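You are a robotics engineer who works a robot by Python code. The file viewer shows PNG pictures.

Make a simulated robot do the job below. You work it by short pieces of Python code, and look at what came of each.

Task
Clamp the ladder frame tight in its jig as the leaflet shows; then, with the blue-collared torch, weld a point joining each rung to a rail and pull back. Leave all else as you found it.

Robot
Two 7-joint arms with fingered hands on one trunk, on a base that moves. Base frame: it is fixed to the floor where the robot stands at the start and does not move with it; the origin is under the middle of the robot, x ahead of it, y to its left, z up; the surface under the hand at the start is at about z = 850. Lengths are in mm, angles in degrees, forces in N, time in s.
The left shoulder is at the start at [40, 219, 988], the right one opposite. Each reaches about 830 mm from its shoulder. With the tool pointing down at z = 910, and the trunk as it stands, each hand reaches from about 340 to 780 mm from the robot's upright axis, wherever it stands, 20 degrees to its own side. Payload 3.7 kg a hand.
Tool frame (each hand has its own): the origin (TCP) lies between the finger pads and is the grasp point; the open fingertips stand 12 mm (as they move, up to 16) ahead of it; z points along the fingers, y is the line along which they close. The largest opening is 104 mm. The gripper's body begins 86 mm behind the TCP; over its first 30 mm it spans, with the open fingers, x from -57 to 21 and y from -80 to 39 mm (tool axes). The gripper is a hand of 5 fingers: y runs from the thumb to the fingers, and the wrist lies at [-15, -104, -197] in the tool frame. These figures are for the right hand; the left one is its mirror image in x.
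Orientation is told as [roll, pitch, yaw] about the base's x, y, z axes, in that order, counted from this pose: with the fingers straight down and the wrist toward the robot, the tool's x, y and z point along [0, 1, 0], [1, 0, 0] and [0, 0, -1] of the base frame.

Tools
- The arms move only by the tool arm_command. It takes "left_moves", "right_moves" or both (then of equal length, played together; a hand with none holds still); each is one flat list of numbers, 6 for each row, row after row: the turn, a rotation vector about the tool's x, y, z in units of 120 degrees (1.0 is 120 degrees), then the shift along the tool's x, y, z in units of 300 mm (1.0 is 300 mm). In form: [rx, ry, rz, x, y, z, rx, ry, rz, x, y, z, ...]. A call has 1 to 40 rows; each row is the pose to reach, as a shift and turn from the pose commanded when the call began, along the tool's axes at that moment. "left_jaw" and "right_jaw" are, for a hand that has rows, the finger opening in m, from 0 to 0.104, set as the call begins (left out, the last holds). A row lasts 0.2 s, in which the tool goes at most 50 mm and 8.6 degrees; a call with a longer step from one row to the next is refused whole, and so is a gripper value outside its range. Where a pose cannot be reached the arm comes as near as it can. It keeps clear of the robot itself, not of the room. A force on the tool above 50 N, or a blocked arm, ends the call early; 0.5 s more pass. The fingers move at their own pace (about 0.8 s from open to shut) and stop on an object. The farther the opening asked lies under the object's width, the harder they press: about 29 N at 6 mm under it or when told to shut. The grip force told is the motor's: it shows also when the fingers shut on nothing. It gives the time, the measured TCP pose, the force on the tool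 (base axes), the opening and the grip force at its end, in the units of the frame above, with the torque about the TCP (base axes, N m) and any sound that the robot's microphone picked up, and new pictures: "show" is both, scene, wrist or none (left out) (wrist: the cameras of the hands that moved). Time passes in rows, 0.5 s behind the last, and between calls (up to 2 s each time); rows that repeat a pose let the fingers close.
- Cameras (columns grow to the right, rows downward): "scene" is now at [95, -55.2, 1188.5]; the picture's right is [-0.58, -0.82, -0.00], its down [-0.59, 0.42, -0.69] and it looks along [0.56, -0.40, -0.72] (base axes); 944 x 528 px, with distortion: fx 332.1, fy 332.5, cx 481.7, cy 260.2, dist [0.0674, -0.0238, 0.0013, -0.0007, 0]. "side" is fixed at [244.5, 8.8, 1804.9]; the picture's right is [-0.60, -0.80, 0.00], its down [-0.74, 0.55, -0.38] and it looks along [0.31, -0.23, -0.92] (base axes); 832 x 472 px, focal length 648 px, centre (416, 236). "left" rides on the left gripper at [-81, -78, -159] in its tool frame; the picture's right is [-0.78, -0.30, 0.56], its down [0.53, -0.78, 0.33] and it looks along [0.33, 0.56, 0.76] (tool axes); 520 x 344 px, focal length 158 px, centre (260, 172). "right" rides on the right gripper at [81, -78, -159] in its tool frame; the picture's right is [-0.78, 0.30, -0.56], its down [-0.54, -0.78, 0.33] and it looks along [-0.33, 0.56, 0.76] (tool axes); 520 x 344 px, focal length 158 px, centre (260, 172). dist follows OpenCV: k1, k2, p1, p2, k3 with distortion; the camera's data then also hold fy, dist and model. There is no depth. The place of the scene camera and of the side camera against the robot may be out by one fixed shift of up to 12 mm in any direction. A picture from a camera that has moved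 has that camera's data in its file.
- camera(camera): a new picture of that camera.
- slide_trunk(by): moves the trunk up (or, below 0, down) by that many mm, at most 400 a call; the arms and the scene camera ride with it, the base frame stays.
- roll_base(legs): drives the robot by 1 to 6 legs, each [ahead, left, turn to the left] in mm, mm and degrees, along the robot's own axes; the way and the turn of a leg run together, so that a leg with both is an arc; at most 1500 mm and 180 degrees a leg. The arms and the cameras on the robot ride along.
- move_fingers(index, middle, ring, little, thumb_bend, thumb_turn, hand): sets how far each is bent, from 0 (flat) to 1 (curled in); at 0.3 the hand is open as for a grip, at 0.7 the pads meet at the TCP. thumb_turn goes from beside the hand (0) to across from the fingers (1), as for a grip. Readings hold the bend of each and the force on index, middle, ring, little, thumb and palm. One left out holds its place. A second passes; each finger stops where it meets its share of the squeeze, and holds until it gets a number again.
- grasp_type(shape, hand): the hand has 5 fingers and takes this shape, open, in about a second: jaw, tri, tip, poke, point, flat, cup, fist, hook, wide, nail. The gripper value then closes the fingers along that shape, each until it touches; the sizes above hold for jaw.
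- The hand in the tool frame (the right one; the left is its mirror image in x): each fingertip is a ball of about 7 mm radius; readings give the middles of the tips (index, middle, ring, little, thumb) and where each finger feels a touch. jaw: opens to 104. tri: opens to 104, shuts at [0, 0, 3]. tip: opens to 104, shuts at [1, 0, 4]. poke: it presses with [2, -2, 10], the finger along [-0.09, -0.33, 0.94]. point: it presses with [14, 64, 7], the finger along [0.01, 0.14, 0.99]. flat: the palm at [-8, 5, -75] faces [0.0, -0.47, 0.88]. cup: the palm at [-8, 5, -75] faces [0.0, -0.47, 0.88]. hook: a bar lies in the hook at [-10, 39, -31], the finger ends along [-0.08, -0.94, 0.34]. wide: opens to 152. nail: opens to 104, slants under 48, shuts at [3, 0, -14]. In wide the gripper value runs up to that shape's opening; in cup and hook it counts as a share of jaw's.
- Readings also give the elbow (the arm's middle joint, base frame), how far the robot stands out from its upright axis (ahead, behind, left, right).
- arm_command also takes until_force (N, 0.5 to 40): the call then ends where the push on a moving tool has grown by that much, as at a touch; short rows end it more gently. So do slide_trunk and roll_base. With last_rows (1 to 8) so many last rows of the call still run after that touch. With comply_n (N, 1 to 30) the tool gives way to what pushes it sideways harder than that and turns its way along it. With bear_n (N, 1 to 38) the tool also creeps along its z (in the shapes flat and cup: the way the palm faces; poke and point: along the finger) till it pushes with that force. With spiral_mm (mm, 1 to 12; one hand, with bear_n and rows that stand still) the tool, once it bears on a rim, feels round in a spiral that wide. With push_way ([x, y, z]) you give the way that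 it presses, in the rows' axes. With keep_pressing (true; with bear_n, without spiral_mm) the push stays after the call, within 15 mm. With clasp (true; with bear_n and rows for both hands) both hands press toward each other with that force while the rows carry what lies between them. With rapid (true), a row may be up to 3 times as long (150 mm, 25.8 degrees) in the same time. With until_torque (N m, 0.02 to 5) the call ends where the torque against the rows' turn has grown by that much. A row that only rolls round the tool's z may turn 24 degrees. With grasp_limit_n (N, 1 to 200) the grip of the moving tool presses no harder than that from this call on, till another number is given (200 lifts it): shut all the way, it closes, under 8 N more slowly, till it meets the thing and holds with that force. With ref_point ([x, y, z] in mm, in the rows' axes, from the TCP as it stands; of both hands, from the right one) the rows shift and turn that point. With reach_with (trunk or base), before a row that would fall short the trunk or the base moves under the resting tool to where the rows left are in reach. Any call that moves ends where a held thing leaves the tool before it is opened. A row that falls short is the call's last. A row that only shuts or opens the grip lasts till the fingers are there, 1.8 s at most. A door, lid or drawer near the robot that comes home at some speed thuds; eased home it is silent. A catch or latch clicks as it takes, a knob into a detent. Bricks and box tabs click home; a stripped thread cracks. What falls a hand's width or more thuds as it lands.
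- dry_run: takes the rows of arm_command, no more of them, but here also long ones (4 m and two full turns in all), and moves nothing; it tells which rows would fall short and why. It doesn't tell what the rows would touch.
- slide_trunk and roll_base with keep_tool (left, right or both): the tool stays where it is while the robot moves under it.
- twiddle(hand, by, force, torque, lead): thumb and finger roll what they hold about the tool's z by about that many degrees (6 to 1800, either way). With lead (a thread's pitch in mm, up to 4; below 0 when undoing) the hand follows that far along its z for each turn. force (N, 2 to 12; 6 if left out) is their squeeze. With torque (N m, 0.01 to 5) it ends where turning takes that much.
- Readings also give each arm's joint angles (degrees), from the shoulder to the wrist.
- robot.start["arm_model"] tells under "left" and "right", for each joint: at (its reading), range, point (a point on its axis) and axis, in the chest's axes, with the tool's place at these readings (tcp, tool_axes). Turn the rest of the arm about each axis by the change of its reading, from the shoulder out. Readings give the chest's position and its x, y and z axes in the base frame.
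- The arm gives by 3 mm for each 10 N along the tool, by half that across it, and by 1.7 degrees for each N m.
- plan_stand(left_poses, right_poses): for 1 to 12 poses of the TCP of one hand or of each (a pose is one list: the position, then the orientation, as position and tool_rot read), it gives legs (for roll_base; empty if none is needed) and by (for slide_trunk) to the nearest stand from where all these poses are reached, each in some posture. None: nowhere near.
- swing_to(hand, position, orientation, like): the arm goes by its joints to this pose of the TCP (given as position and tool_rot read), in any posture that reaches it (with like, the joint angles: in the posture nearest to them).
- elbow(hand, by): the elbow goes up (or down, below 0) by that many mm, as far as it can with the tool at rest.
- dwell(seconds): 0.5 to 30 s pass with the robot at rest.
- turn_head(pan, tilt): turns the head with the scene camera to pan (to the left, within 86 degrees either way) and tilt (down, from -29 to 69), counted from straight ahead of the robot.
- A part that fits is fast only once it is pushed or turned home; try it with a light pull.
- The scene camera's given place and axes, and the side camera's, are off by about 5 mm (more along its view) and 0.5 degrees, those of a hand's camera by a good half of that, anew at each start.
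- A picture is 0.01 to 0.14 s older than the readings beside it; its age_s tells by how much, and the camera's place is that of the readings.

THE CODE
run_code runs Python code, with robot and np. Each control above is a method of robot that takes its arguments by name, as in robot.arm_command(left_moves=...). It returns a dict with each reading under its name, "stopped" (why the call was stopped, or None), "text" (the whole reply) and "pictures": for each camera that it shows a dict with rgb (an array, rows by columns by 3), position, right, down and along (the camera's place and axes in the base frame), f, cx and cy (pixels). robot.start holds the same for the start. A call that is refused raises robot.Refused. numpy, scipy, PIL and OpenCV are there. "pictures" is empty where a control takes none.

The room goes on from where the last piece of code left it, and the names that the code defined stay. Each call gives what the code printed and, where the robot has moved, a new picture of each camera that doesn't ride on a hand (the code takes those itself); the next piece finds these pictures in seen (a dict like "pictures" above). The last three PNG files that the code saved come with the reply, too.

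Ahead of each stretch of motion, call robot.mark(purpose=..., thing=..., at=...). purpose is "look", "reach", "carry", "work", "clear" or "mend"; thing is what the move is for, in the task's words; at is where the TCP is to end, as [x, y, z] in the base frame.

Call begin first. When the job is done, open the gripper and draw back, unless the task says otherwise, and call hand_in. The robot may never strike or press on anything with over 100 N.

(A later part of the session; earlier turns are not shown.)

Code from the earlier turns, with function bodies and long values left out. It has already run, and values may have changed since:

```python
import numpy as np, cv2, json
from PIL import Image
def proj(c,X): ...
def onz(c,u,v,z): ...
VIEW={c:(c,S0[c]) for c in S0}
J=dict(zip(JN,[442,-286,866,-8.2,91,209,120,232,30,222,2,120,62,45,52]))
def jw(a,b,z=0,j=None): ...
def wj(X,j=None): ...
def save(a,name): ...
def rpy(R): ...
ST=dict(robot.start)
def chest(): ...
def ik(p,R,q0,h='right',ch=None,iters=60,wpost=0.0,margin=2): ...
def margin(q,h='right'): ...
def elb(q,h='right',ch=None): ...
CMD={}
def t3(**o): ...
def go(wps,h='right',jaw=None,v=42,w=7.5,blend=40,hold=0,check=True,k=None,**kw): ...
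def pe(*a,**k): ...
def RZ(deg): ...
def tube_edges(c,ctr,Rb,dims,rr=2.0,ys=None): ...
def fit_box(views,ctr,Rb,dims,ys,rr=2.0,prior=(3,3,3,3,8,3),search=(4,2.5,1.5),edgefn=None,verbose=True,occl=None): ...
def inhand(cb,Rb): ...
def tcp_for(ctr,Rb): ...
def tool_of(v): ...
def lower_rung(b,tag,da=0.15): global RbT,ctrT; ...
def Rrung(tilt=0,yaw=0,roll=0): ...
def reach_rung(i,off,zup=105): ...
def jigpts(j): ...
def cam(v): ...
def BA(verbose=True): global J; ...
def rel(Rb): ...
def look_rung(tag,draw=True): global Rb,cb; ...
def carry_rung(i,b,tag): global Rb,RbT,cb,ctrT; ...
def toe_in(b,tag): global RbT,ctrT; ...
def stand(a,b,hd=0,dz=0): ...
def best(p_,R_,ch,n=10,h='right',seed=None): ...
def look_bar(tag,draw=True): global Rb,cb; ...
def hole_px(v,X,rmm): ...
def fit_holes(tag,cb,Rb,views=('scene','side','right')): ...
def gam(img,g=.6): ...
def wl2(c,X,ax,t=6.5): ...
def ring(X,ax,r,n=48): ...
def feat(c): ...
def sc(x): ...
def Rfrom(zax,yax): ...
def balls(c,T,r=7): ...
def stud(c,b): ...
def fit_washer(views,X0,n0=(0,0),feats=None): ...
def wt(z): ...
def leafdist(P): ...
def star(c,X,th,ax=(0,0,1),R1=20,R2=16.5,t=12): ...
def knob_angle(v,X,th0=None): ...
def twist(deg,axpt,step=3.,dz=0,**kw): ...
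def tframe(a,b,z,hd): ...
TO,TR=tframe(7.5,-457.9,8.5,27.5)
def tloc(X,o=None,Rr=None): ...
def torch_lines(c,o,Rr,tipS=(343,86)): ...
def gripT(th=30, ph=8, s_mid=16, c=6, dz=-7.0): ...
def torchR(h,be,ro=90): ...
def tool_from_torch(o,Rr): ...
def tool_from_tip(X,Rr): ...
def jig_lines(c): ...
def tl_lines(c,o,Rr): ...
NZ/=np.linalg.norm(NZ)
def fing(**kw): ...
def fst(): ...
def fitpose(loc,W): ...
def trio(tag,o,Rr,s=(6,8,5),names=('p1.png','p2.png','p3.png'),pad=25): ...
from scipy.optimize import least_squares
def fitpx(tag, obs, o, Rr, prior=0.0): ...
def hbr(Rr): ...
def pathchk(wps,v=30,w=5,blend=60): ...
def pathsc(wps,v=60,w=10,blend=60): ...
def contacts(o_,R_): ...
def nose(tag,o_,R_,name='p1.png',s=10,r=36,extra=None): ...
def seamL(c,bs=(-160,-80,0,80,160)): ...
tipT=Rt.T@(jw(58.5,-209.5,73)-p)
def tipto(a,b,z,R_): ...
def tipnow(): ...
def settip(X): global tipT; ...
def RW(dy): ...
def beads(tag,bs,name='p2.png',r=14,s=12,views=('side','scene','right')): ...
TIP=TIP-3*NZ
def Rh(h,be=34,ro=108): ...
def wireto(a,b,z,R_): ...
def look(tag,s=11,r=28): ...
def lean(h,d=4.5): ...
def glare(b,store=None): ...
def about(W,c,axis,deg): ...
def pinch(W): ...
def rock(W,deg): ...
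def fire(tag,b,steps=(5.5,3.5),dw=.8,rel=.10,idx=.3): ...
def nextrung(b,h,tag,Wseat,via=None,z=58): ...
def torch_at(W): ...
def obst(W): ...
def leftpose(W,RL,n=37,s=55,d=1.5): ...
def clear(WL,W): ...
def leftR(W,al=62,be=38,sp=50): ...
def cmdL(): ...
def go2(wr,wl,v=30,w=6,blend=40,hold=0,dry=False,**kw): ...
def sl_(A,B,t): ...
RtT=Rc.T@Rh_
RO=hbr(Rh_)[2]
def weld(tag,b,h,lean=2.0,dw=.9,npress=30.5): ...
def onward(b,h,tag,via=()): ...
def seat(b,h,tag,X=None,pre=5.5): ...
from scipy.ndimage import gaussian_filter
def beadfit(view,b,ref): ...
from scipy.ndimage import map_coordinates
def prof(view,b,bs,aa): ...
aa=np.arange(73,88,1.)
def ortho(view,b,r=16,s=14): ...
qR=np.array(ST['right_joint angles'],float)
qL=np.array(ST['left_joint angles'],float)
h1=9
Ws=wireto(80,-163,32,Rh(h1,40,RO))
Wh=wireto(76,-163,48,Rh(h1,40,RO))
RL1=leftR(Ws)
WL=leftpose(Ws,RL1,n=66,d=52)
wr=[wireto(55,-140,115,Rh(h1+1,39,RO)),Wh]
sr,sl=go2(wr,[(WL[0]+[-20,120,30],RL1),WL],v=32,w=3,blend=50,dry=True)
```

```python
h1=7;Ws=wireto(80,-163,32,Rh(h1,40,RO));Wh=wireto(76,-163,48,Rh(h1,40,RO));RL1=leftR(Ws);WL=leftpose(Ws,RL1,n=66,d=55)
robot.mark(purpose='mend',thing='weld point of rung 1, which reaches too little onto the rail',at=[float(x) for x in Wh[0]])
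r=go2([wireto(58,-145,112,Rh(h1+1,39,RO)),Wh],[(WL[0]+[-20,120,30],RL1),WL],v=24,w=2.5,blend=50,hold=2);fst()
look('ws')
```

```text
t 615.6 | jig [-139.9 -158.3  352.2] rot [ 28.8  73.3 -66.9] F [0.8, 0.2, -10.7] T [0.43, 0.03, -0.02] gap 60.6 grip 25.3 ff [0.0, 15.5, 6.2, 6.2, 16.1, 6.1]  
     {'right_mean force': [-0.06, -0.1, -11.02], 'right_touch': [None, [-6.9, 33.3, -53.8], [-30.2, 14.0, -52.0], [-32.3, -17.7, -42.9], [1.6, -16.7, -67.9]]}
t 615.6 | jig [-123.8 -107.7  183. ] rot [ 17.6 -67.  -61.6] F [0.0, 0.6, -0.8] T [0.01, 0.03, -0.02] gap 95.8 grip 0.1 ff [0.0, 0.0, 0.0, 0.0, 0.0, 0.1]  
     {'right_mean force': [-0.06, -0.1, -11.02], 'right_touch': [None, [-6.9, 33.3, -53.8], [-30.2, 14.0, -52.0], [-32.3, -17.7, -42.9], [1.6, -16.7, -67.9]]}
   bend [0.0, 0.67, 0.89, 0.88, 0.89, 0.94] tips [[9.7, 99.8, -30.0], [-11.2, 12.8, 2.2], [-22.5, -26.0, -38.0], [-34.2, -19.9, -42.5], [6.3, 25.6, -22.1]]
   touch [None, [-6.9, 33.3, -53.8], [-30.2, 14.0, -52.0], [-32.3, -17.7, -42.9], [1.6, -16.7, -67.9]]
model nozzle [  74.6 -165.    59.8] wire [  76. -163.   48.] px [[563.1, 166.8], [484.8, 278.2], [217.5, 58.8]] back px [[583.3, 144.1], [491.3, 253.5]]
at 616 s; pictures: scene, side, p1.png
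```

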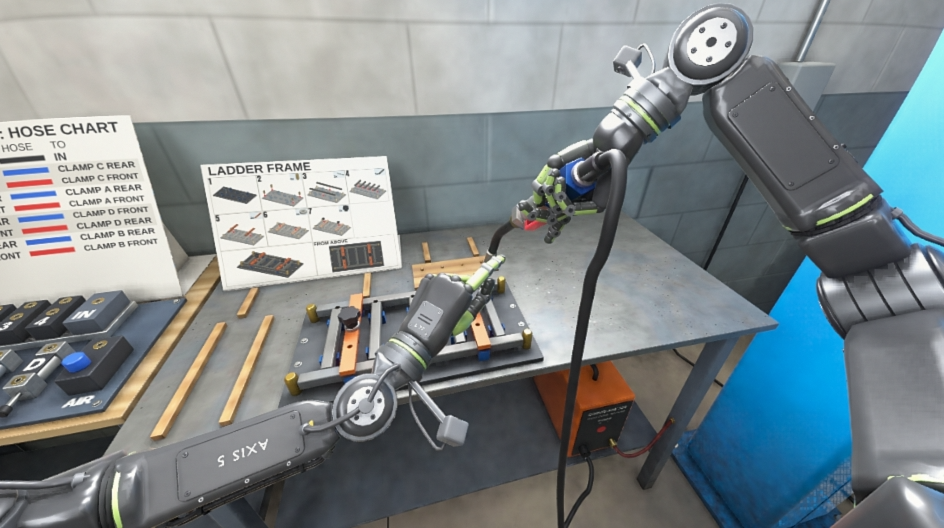

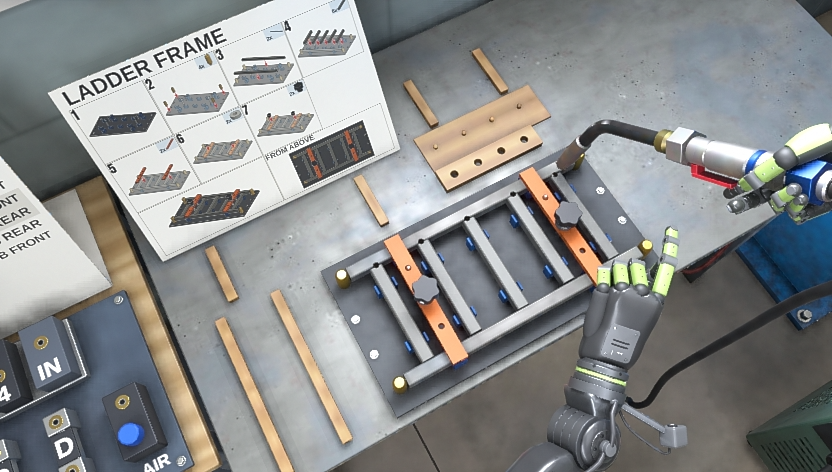

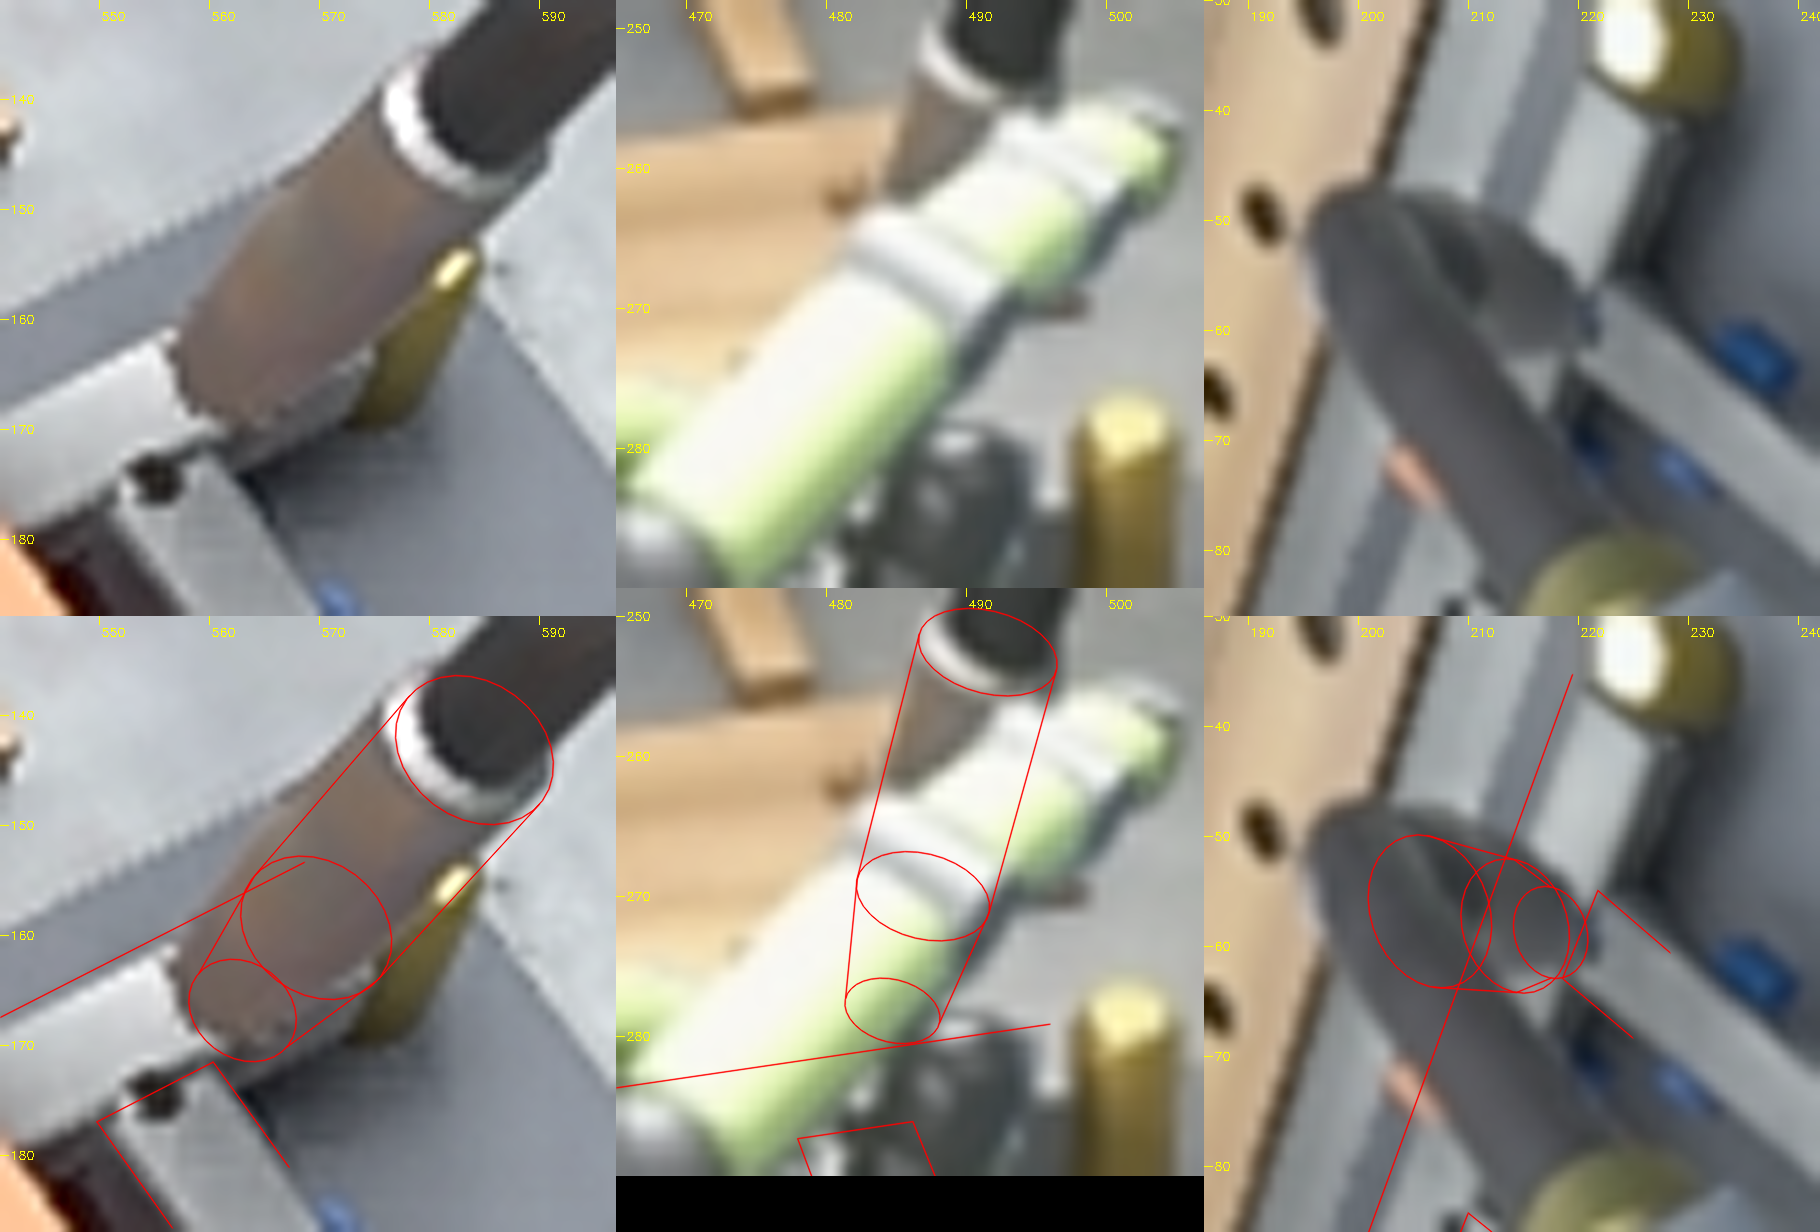

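```python
pc,Rc=CMD['right'];Xm=pc+Rc@tipT
d=t3(wsside=(582.3,143.0),wsscene=(491.2,253.0))[0]-t3(wsside=(583.3,144.1),wsscene=(491.3,253.5))[0]
X=onz(cam('wsside'),562.0,165.3,Xm[2]+d[2]);print(d,wj(X))
settip(X);R_=Rh(h1,40,RO);hd=np.radians(h1+4);u=np.array([.57*np.cos(hd),.57*np.sin(hd),-.82]);c=np.array([79.0,-164,32.3])
r=go([wireto(*(c-u*6),R_),wireto(*(c+u*5.5),R_)],v=4,w=2,blend=4,k=0,hold=2);fst()
look('wt')
```

```text
[ 2.36 -0.58 -0.39] [  77.79 -165.27   59.36]
t 617.7 | jig [-139.  -158.8  333.7] rot [ 28.7  73.2 -67.1] F [-4.0, 0.0, -5.5] T [0.34, 0.06, -0.14] gap 60.6 grip 23.8 ff [0.0, 14.2, 5.1, 5.5, 16.6, 7.1]  
     {'right_mean force': [-3.81, -0.33, -5.99], 'right_touch': [None, [-6.9, 32.7, -53.2], [-29.3, 14.0, -52.5], [-32.9, -18.9, -43.2], [1.8, -17.2, -68.1]]}
   bend [0.0, 0.67, 0.89, 0.88, 0.89, 0.94] tips [[9.7, 99.8, -30.0], [-11.2, 12.8, 2.2], [-22.5, -26.0, -38.0], [-34.2, -19.9, -42.5], [6.3, 25.6, -22.1]]
   touch [None, [-6.9, 32.7, -53.2], [-29.3, 14.0, -52.5], [-32.9, -18.9, -43.2], [1.8, -17.2, -68.1]]
model nozzle [  80.7 -165.4   39.5] wire [  82.1 -163.4   27.8] px [[558.5, 169.9], [484.0, 283.6], [216.2, 58.0]] back px [[577.9, 147.9], [490.3, 259.9]]
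at 618 s; pictures: scene, side, p1.png
```

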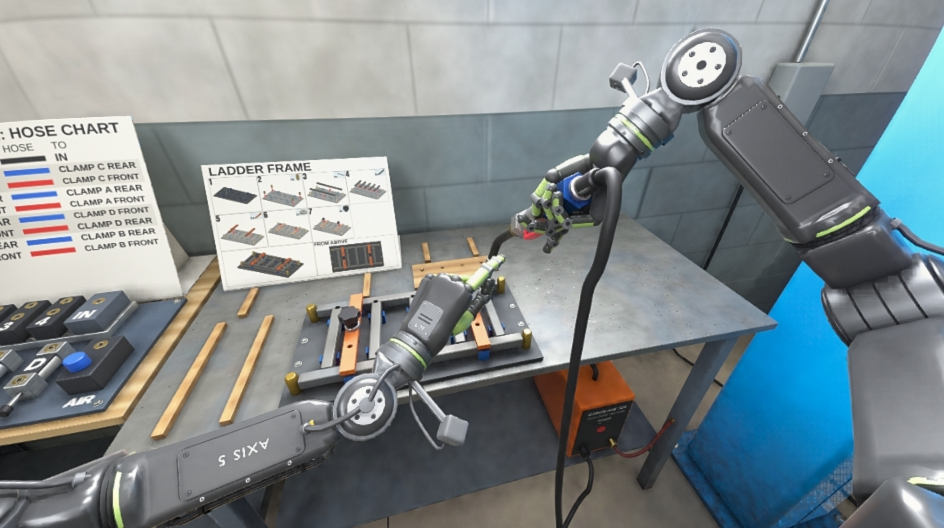

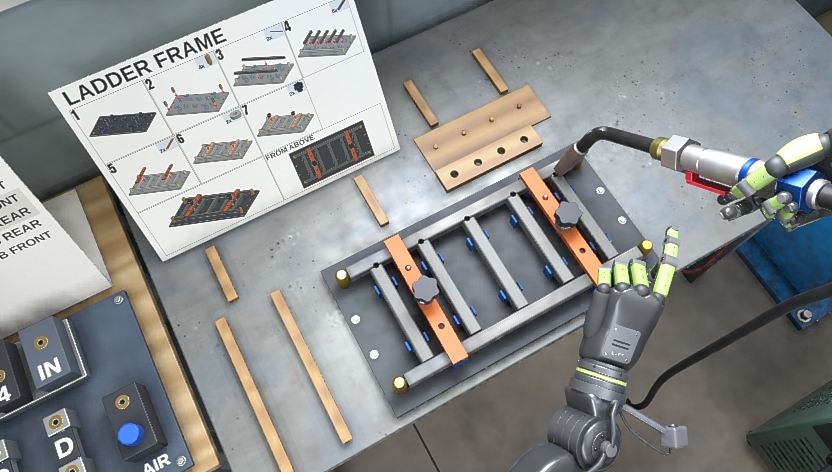

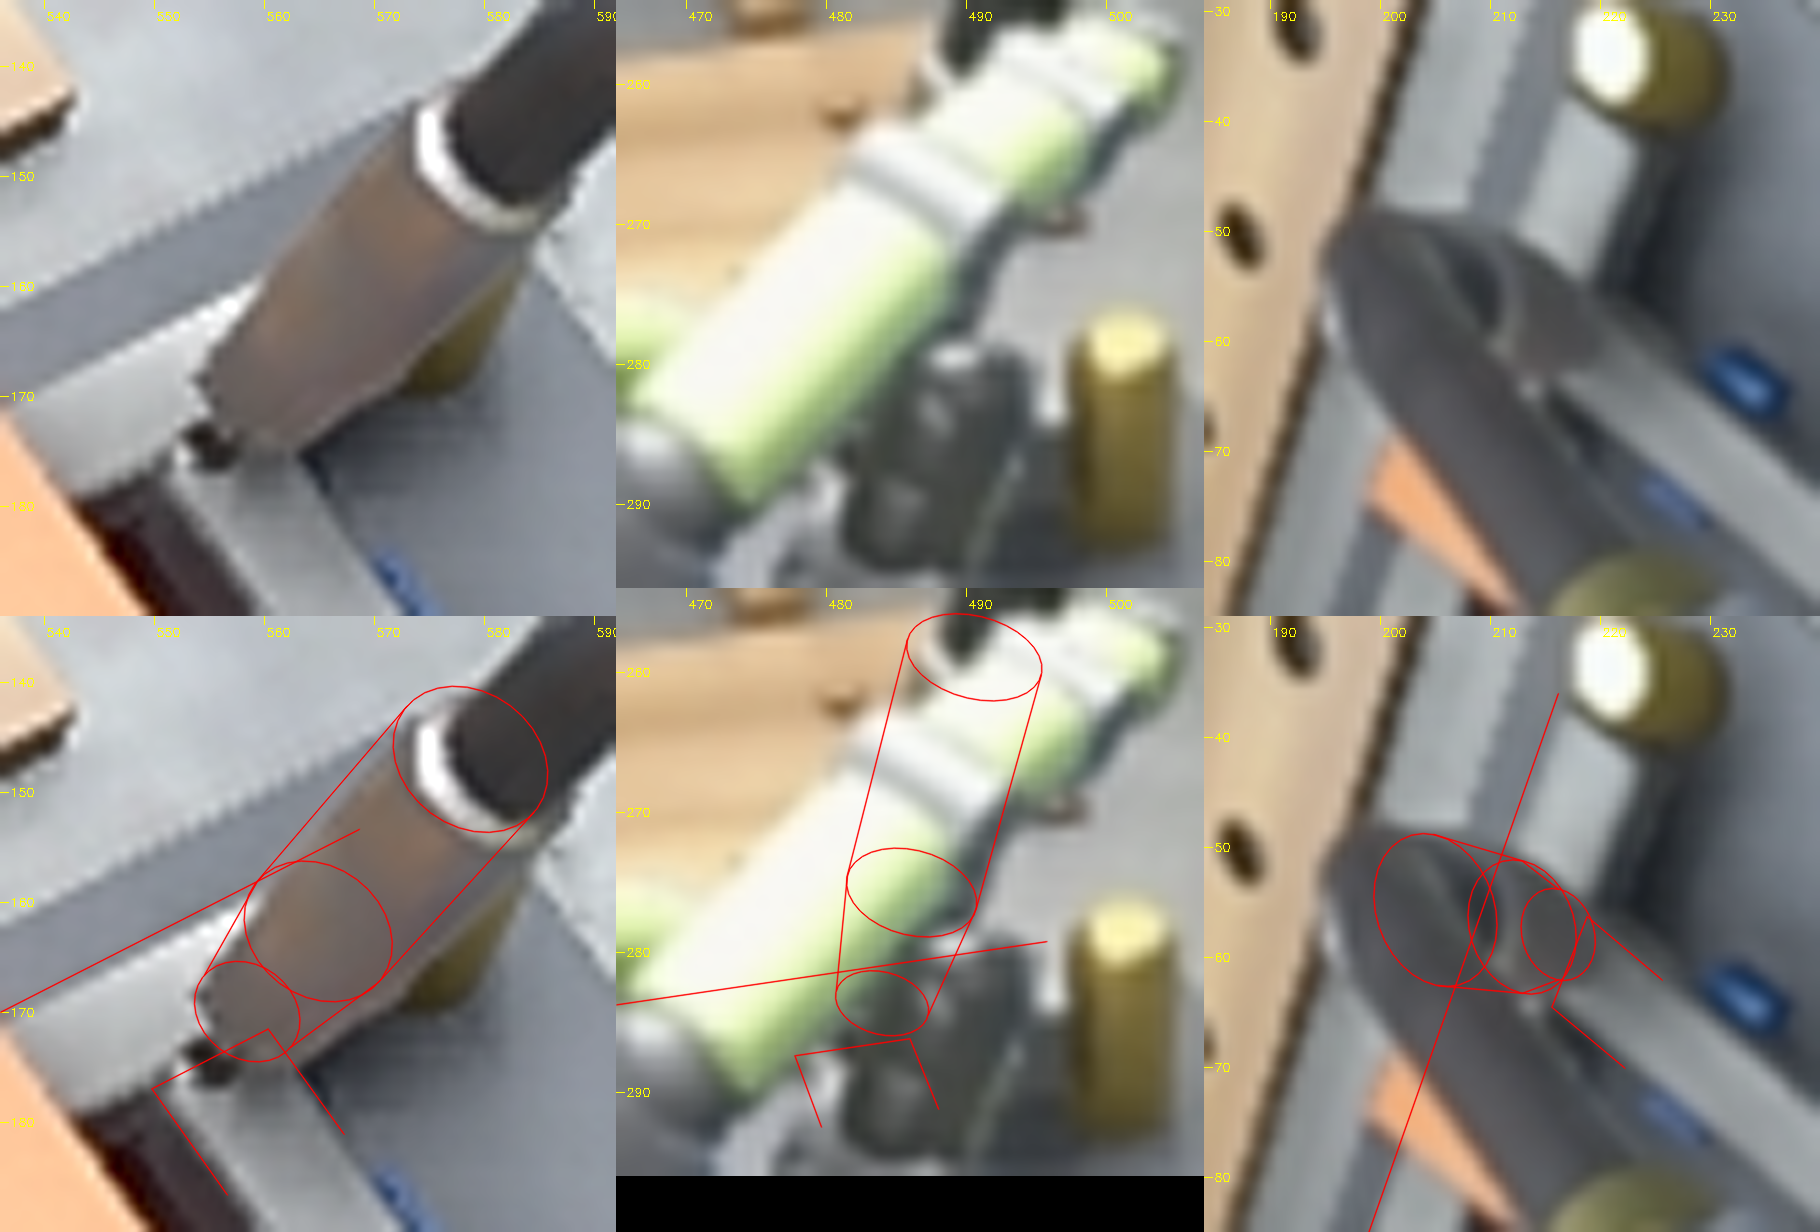

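```python
ok=weld('f6',-160,h1,lean=.3,dw=.7,npress=26.0);print(ok)
look('wu')
save(np.hstack([cv2.resize(VIEW[k][1]['rgb'][110:290,520:750],None,fx=4,fy=4) for k in('f6side','f6bside') if k in VIEW]),'p2.png')
```

```text
t 620.4 | jig [-138.1 -160.4  334.8] rot [ 28.1  73.  -67.3] F [-0.4, -1.0, -2.5] T [0.22, 0.15, 0.08] gap 60.6 grip 25.1 ff [0.0, 12.9, 4.8, 5.2, 17.5, 7.7]  
     {'left_touch': [[-11.9, 65.4, 6.7], None, None, None, None], 'right_touch': [None, [-6.9, 32.7, -53.8], [-29.5, 14.8, -51.8], [-32.9, -18.6, -43.3], [2.0, -17.5, -68.2]]}
t 620.4 | jig [-105.1 -169.6  201.3] rot [ 18.5 -67.1 -63.1] F [-3.8, 2.5, -3.0] T [-0.06, -0.2, -0.13] gap 95.8 grip 0.1 ff [5.3, 0.0, 0.0, 0.0, 0.1, 0.0]  
     {'left_touch': [[-11.9, 65.4, 6.7], None, None, None, None], 'right_touch': [None, [-6.9, 32.7, -53.8], [-29.5, 14.8, -51.8], [-32.9, -18.6, -43.3], [2.0, -17.5, -68.2]]}
glare 0.0 0.0
t 621.5 | jig [-105.1 -169.6  202.5] rot [ 19.1 -67.2 -63.9] F [-7.6, 4.5, -6.2] T [-0.04, -0.4, -0.23] gap 95.8 grip 0.0 ff [10.2, 0.0, 0.0, 0.0, 0.0, 0.1]  
     {'left_touch': [[-11.4, 65.1, 7.7], None, None, None, None], 'right_touch': [None, [-7.2, 33.0, -53.1], [-30.4, 13.8, -51.5], [-32.2, -19.3, -43.0], [1.5, -17.3, -68.1]], 'heard': 'click'}
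glare 0.65
t 622.2 | jig [-138.  -160.8  335. ] rot [ 27.3  72.8 -67.9] F [0.0, -1.8, 1.2] T [0.03, 0.26, 0.24] gap 60.6 grip 24.0 ff [0.0, 11.7, 4.3, 5.4, 18.3, 7.9]  
     {'left_touch': [[-10.1, 67.1, 6.0], None, None, None, None], 'right_mean force': [1.32, -3.37, 0.05], 'right_touch': [None, [-7.0, 33.4, -53.2], [-28.7, 12.9, -51.5], [-32.2, -19.5, -42.6], [1.8, -17.3, -67.8]]}
t 622.2 | jig [-105.1 -168.8  202.5] rot [ 19.2 -67.  -64. ] F [-7.5, 2.9, -8.2] T [0.09, -0.39, -0.23] gap 95.8 grip 0.0 ff [10.8, 0.1, 0.0, 0.1, 0.0, 0.0]  
     {'left_touch': [[-10.1, 67.1, 6.0], None, None, None, None], 'right_mean force': [1.32, -3.37, 0.05], 'right_touch': [None, [-7.0, 33.4, -53.2], [-28.7, 12.9, -51.5], [-32.2, -19.5, -42.6], [1.8, -17.3, -67.8]]}
glare 0.65
t 624.3 | jig [-122.2 -148.   181.8] rot [ 17.6 -67.  -61.6] F [-0.1, -0.8, 0.0] T [0.03, -0.02, 0.01] gap 0.0 grip 0.0 ff [0.0, 0.0, 0.0, 0.1, 0.1, 0.0]  
     {'right_touch': [None, [-7.5, 33.0, -53.1], [-29.3, 13.6, -52.4], [-33.1, -18.8, -43.2], [1.6, -16.9, -68.1]]}
glare 0.0
True
model nozzle [  80.9 -165.4   39.3] wire [  82.2 -163.4   27.5] px [[558.4, 170.0], [483.9, 284.1], [214.9, 58.8]] back px [[577.8, 147.9], [490.2, 260.4]]
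at 624 s; pictures: scene, side, p1.png, p2.png
```

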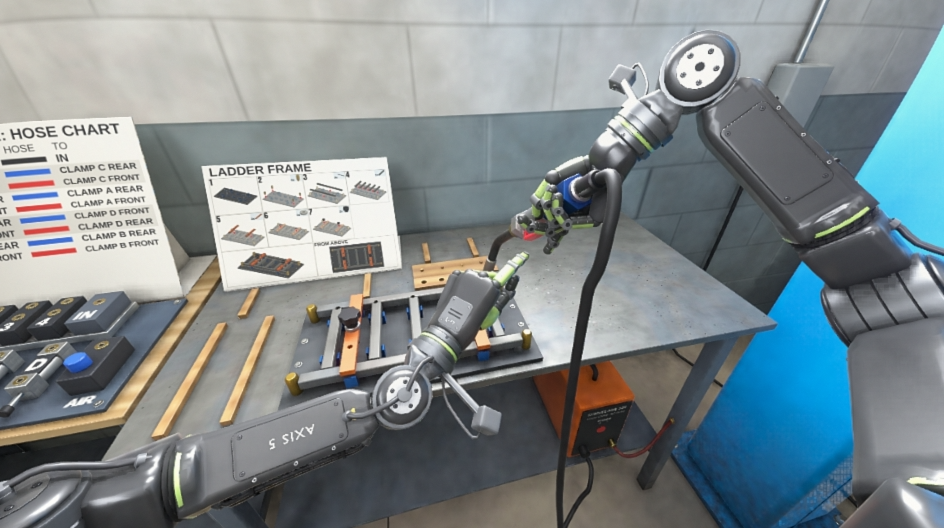

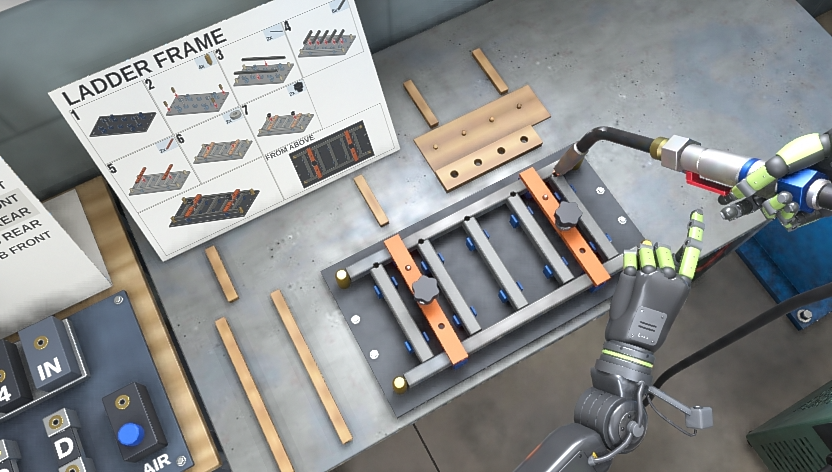

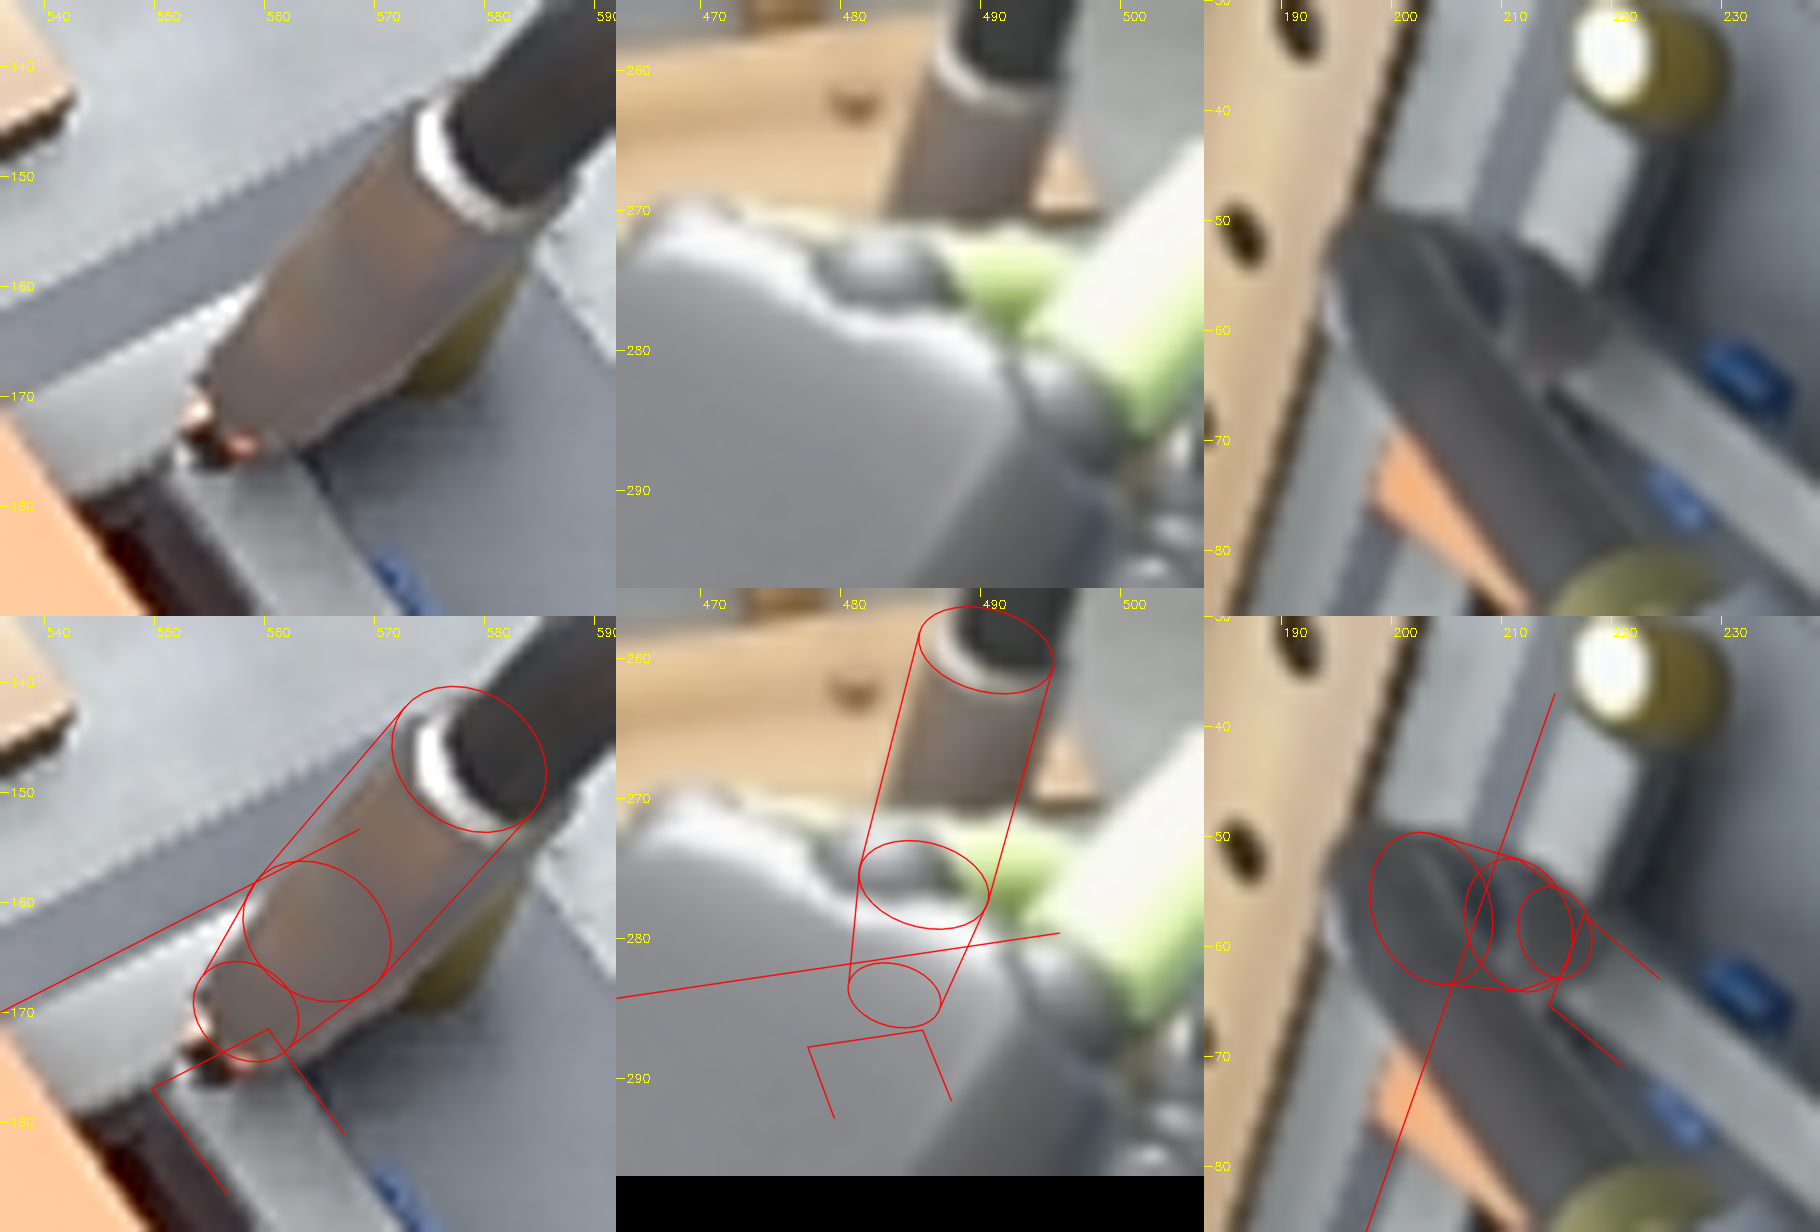

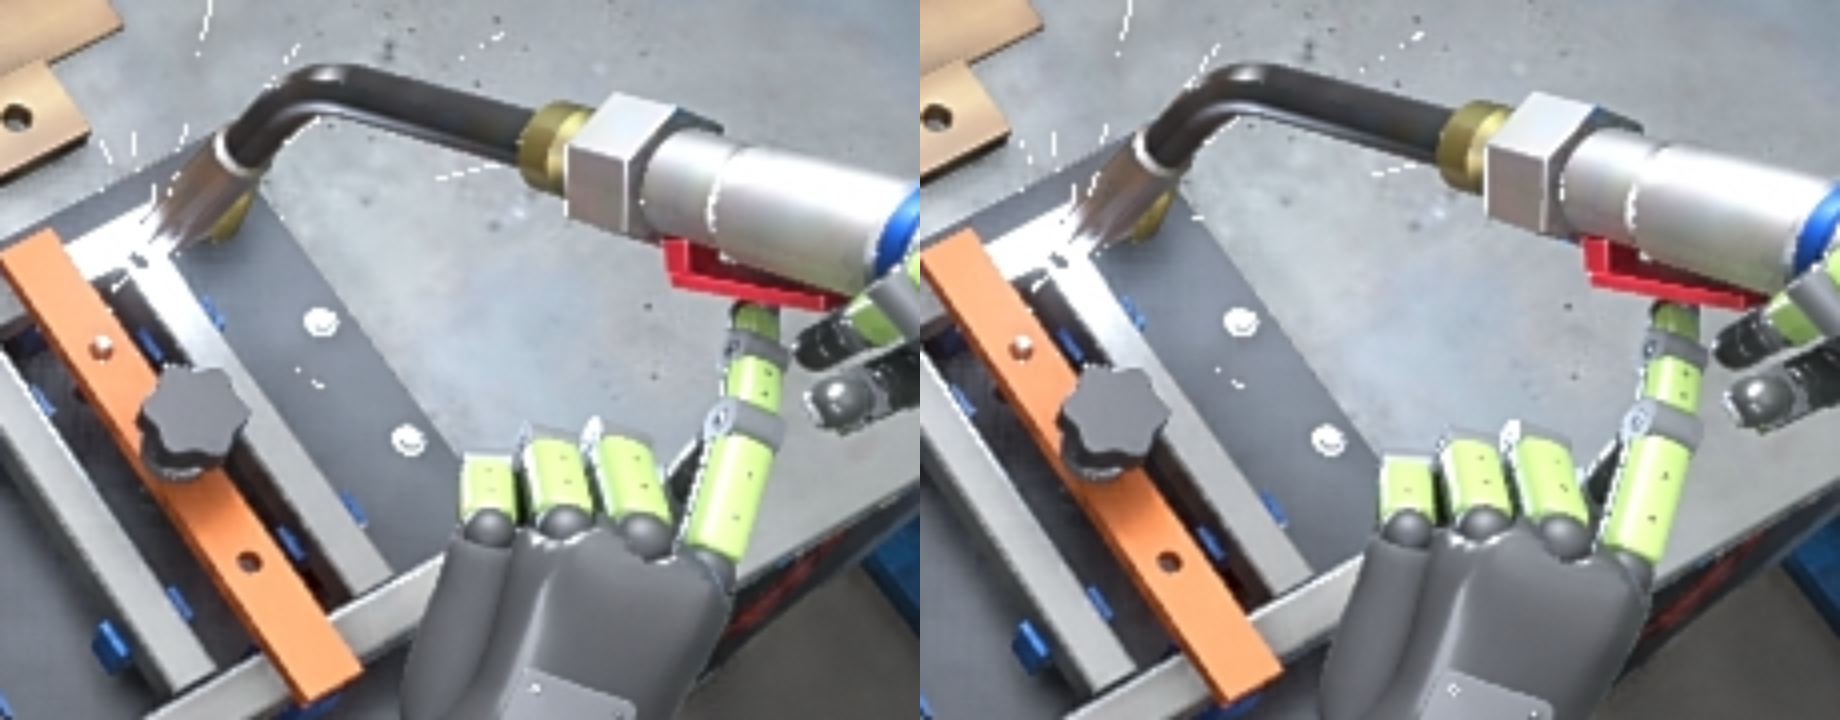

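```python
print(wj(TO),hbr(TR))
FP=np.array([(-11,13,2),(-13,30,8),(-11,59,4),(-25.5,9,-4),(-26,20,0),(-27,35,5),(-28,60,0),(-43,10,-12),(-43,35,-10),(6,25,-23),(10,0,0.5),(8,-8,3),(4,-30,6),(0,-60,2),(10,100,-30)],float)
ZB=-12
def laypose(ro,h=27.5,gap=3.,nose=2.,dn=-8):
    dz=45;be=6
    for i in range(30):
        R_=torchR(h,be,ro);o_=TO+TR@[4,dn,0]+[0,0,dz];W=tool_from_torch(o_,R_)
        zf=min(wj(W[0]+W[1]@x)[2] for x in FP)-7.5-ZB
        zn=min(wj(o_+R_@TIP)[2]-8,wj(o_+R_@(TIP-22*NZ))[2]-11)-ZB
        dz+=gap-zf;be+=np.degrees((zn+gap-zf-nose)/340)
    return W,dz,be
for ro in(0,12,20):
    W,dz,be=laypose(ro);q=best(*W,chest(),n=10,seed=np.array([76,59,-48,63,50,-82,40.]))
    print(ro,round(dz,1),round(be,1),wj(W[0]).round(),(rpy(W[1])-[0,0,J['yaw']]).round(),None if q is None else (q.round(),round(margin(q)),elb(q,'right',chest()).round()),[round(wj(W[0]+W[1]@x)[2]-7.5-ZB) for x in FP])
    q=best(*W,(chest()[0]-[0,0,130],chest()[1]),n=10,seed=np.array([76,59,-48,63,50,-82,40.]));print('   low trunk',None if q is None else (q.round(),round(margin(q))))
```

```text
[   7.5 -457.9    8.5] [27.5 -0.   0. ]
0 57.6 11.6 [ -14. -466.   17.] [ -5. -16. -12.] (array([ 58.,  74., -72.,  80.,  39., -35.,  52.]), 64, array([ -65., -699., 1116.])) [24, 23, 35, 30, 29, 29, 40, 40, 45, 50, 20, 16, 7, 3, 77]
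   low trunk (array([ 86.,  79., -84.,  85.,  55., -49.,  38.]), 59)
12 53.9 8.0 [ -16. -455.   12.] [  6. -11. -17.] (array([ 64.,  75., -79.,  76.,  59., -31.,  46.]), 68, array([ -62., -699., 1124.])) [15, 13, 22, 19, 17, 15, 24, 25, 28, 44, 17, 13, 5, 3, 65]
   low trunk (array([ 67.,  77., -59.,  81.,  65., -53.,  34.]), 62)
20 49.8 5.4 [ -17. -447.    8.] [ 14.  -7. -19.] (array([ 60.,  74., -73.,  73.,  73., -31.,  37.]), 71, array([ -62., -698., 1117.])) [9, 5, 13, 11, 9, 5, 13, 15, 16, 39, 14, 10, 4, 3, 56]
   low trunk (array([ 80.,  78., -76.,  77.,  77., -49.,  33.]), 66)
at 624 s; pictures: none, as the robot has not moved
```

```python
from PIL import Image
for c in ('side','scene'):
    p=robot.camera(camera=c)['pictures'][c]
    Image.fromarray(p['rgb']).resize((p['rgb'].shape[1]*2,p['rgb'].shape[0]*2),Image.LANCZOS).save(f'{c}_now.png')
pR,RR=CMD['right']; pL,RL=CMD['left']
print('tip',wj(pR+RR@tipT).round(1),'wire',wj(pR+RR@(tipT+RtT@NZ*12)).round(1))
print(hbr(RR@RtT))
print(ST['right_joint angles'],ST['left_joint angles'],ST['right_elbow'],ST['left_elbow'],ST['chest position'])
print(ST['right_force'],ST['left_force'])
print('nozzle dir (base)',RR@RtT@NZ)
print(laypose(12)); print(laypose(20))
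print(TO,TR,TIP,NZ,wj(TO))
```

```text
tip [  80.9 -165.4   39.3] wire [  82.2 -163.4   27.5]
[  7.   40.  102.8]
[86.2, 63.4, -49.1, 93.7, 112.7, -94.7, 138.5] [69.6, 7.3, -92.4, 91.4, -54.4, -35.3, 114.1] [0.4, -675.5, 1169.4] [138.7, 61.0, 1053.3] [-195.6, -181.4, 1165.4]
[-6.2, 0.2, -3.9] [-0.1, -0.8, 0.0]
nozzle dir (base) [ 0.14  0.15 -0.98]
((array([ 361.89, -738.85,  874.47]), array([[ 0.4 ,  0.89,  0.21],
       [ 0.91, -0.41,  0.02],
       [ 0.1 ,  0.19, -0.98]])), np.float64(53.94397324735769), np.float64(8.012966967908289))
((array([ 361.79, -731.04,  870.54]), array([[ 0.41,  0.89,  0.21],
       [ 0.88, -0.45,  0.16],
       [ 0.23,  0.12, -0.96]])), np.float64(49.76173724116677), np.float64(5.371918316163849))
[ 384.88 -745.16  871.31] [[ 0.94  0.33  0.  ]
 [ 0.33 -0.94  0.  ]
 [ 0.    0.   -1.  ]] [338.3   83.96   0.  ] [0.73 0.68 0.  ] [   7.5 -457.9    8.5]
at 624 s; pictures: side_now.png, scene_now.png
```

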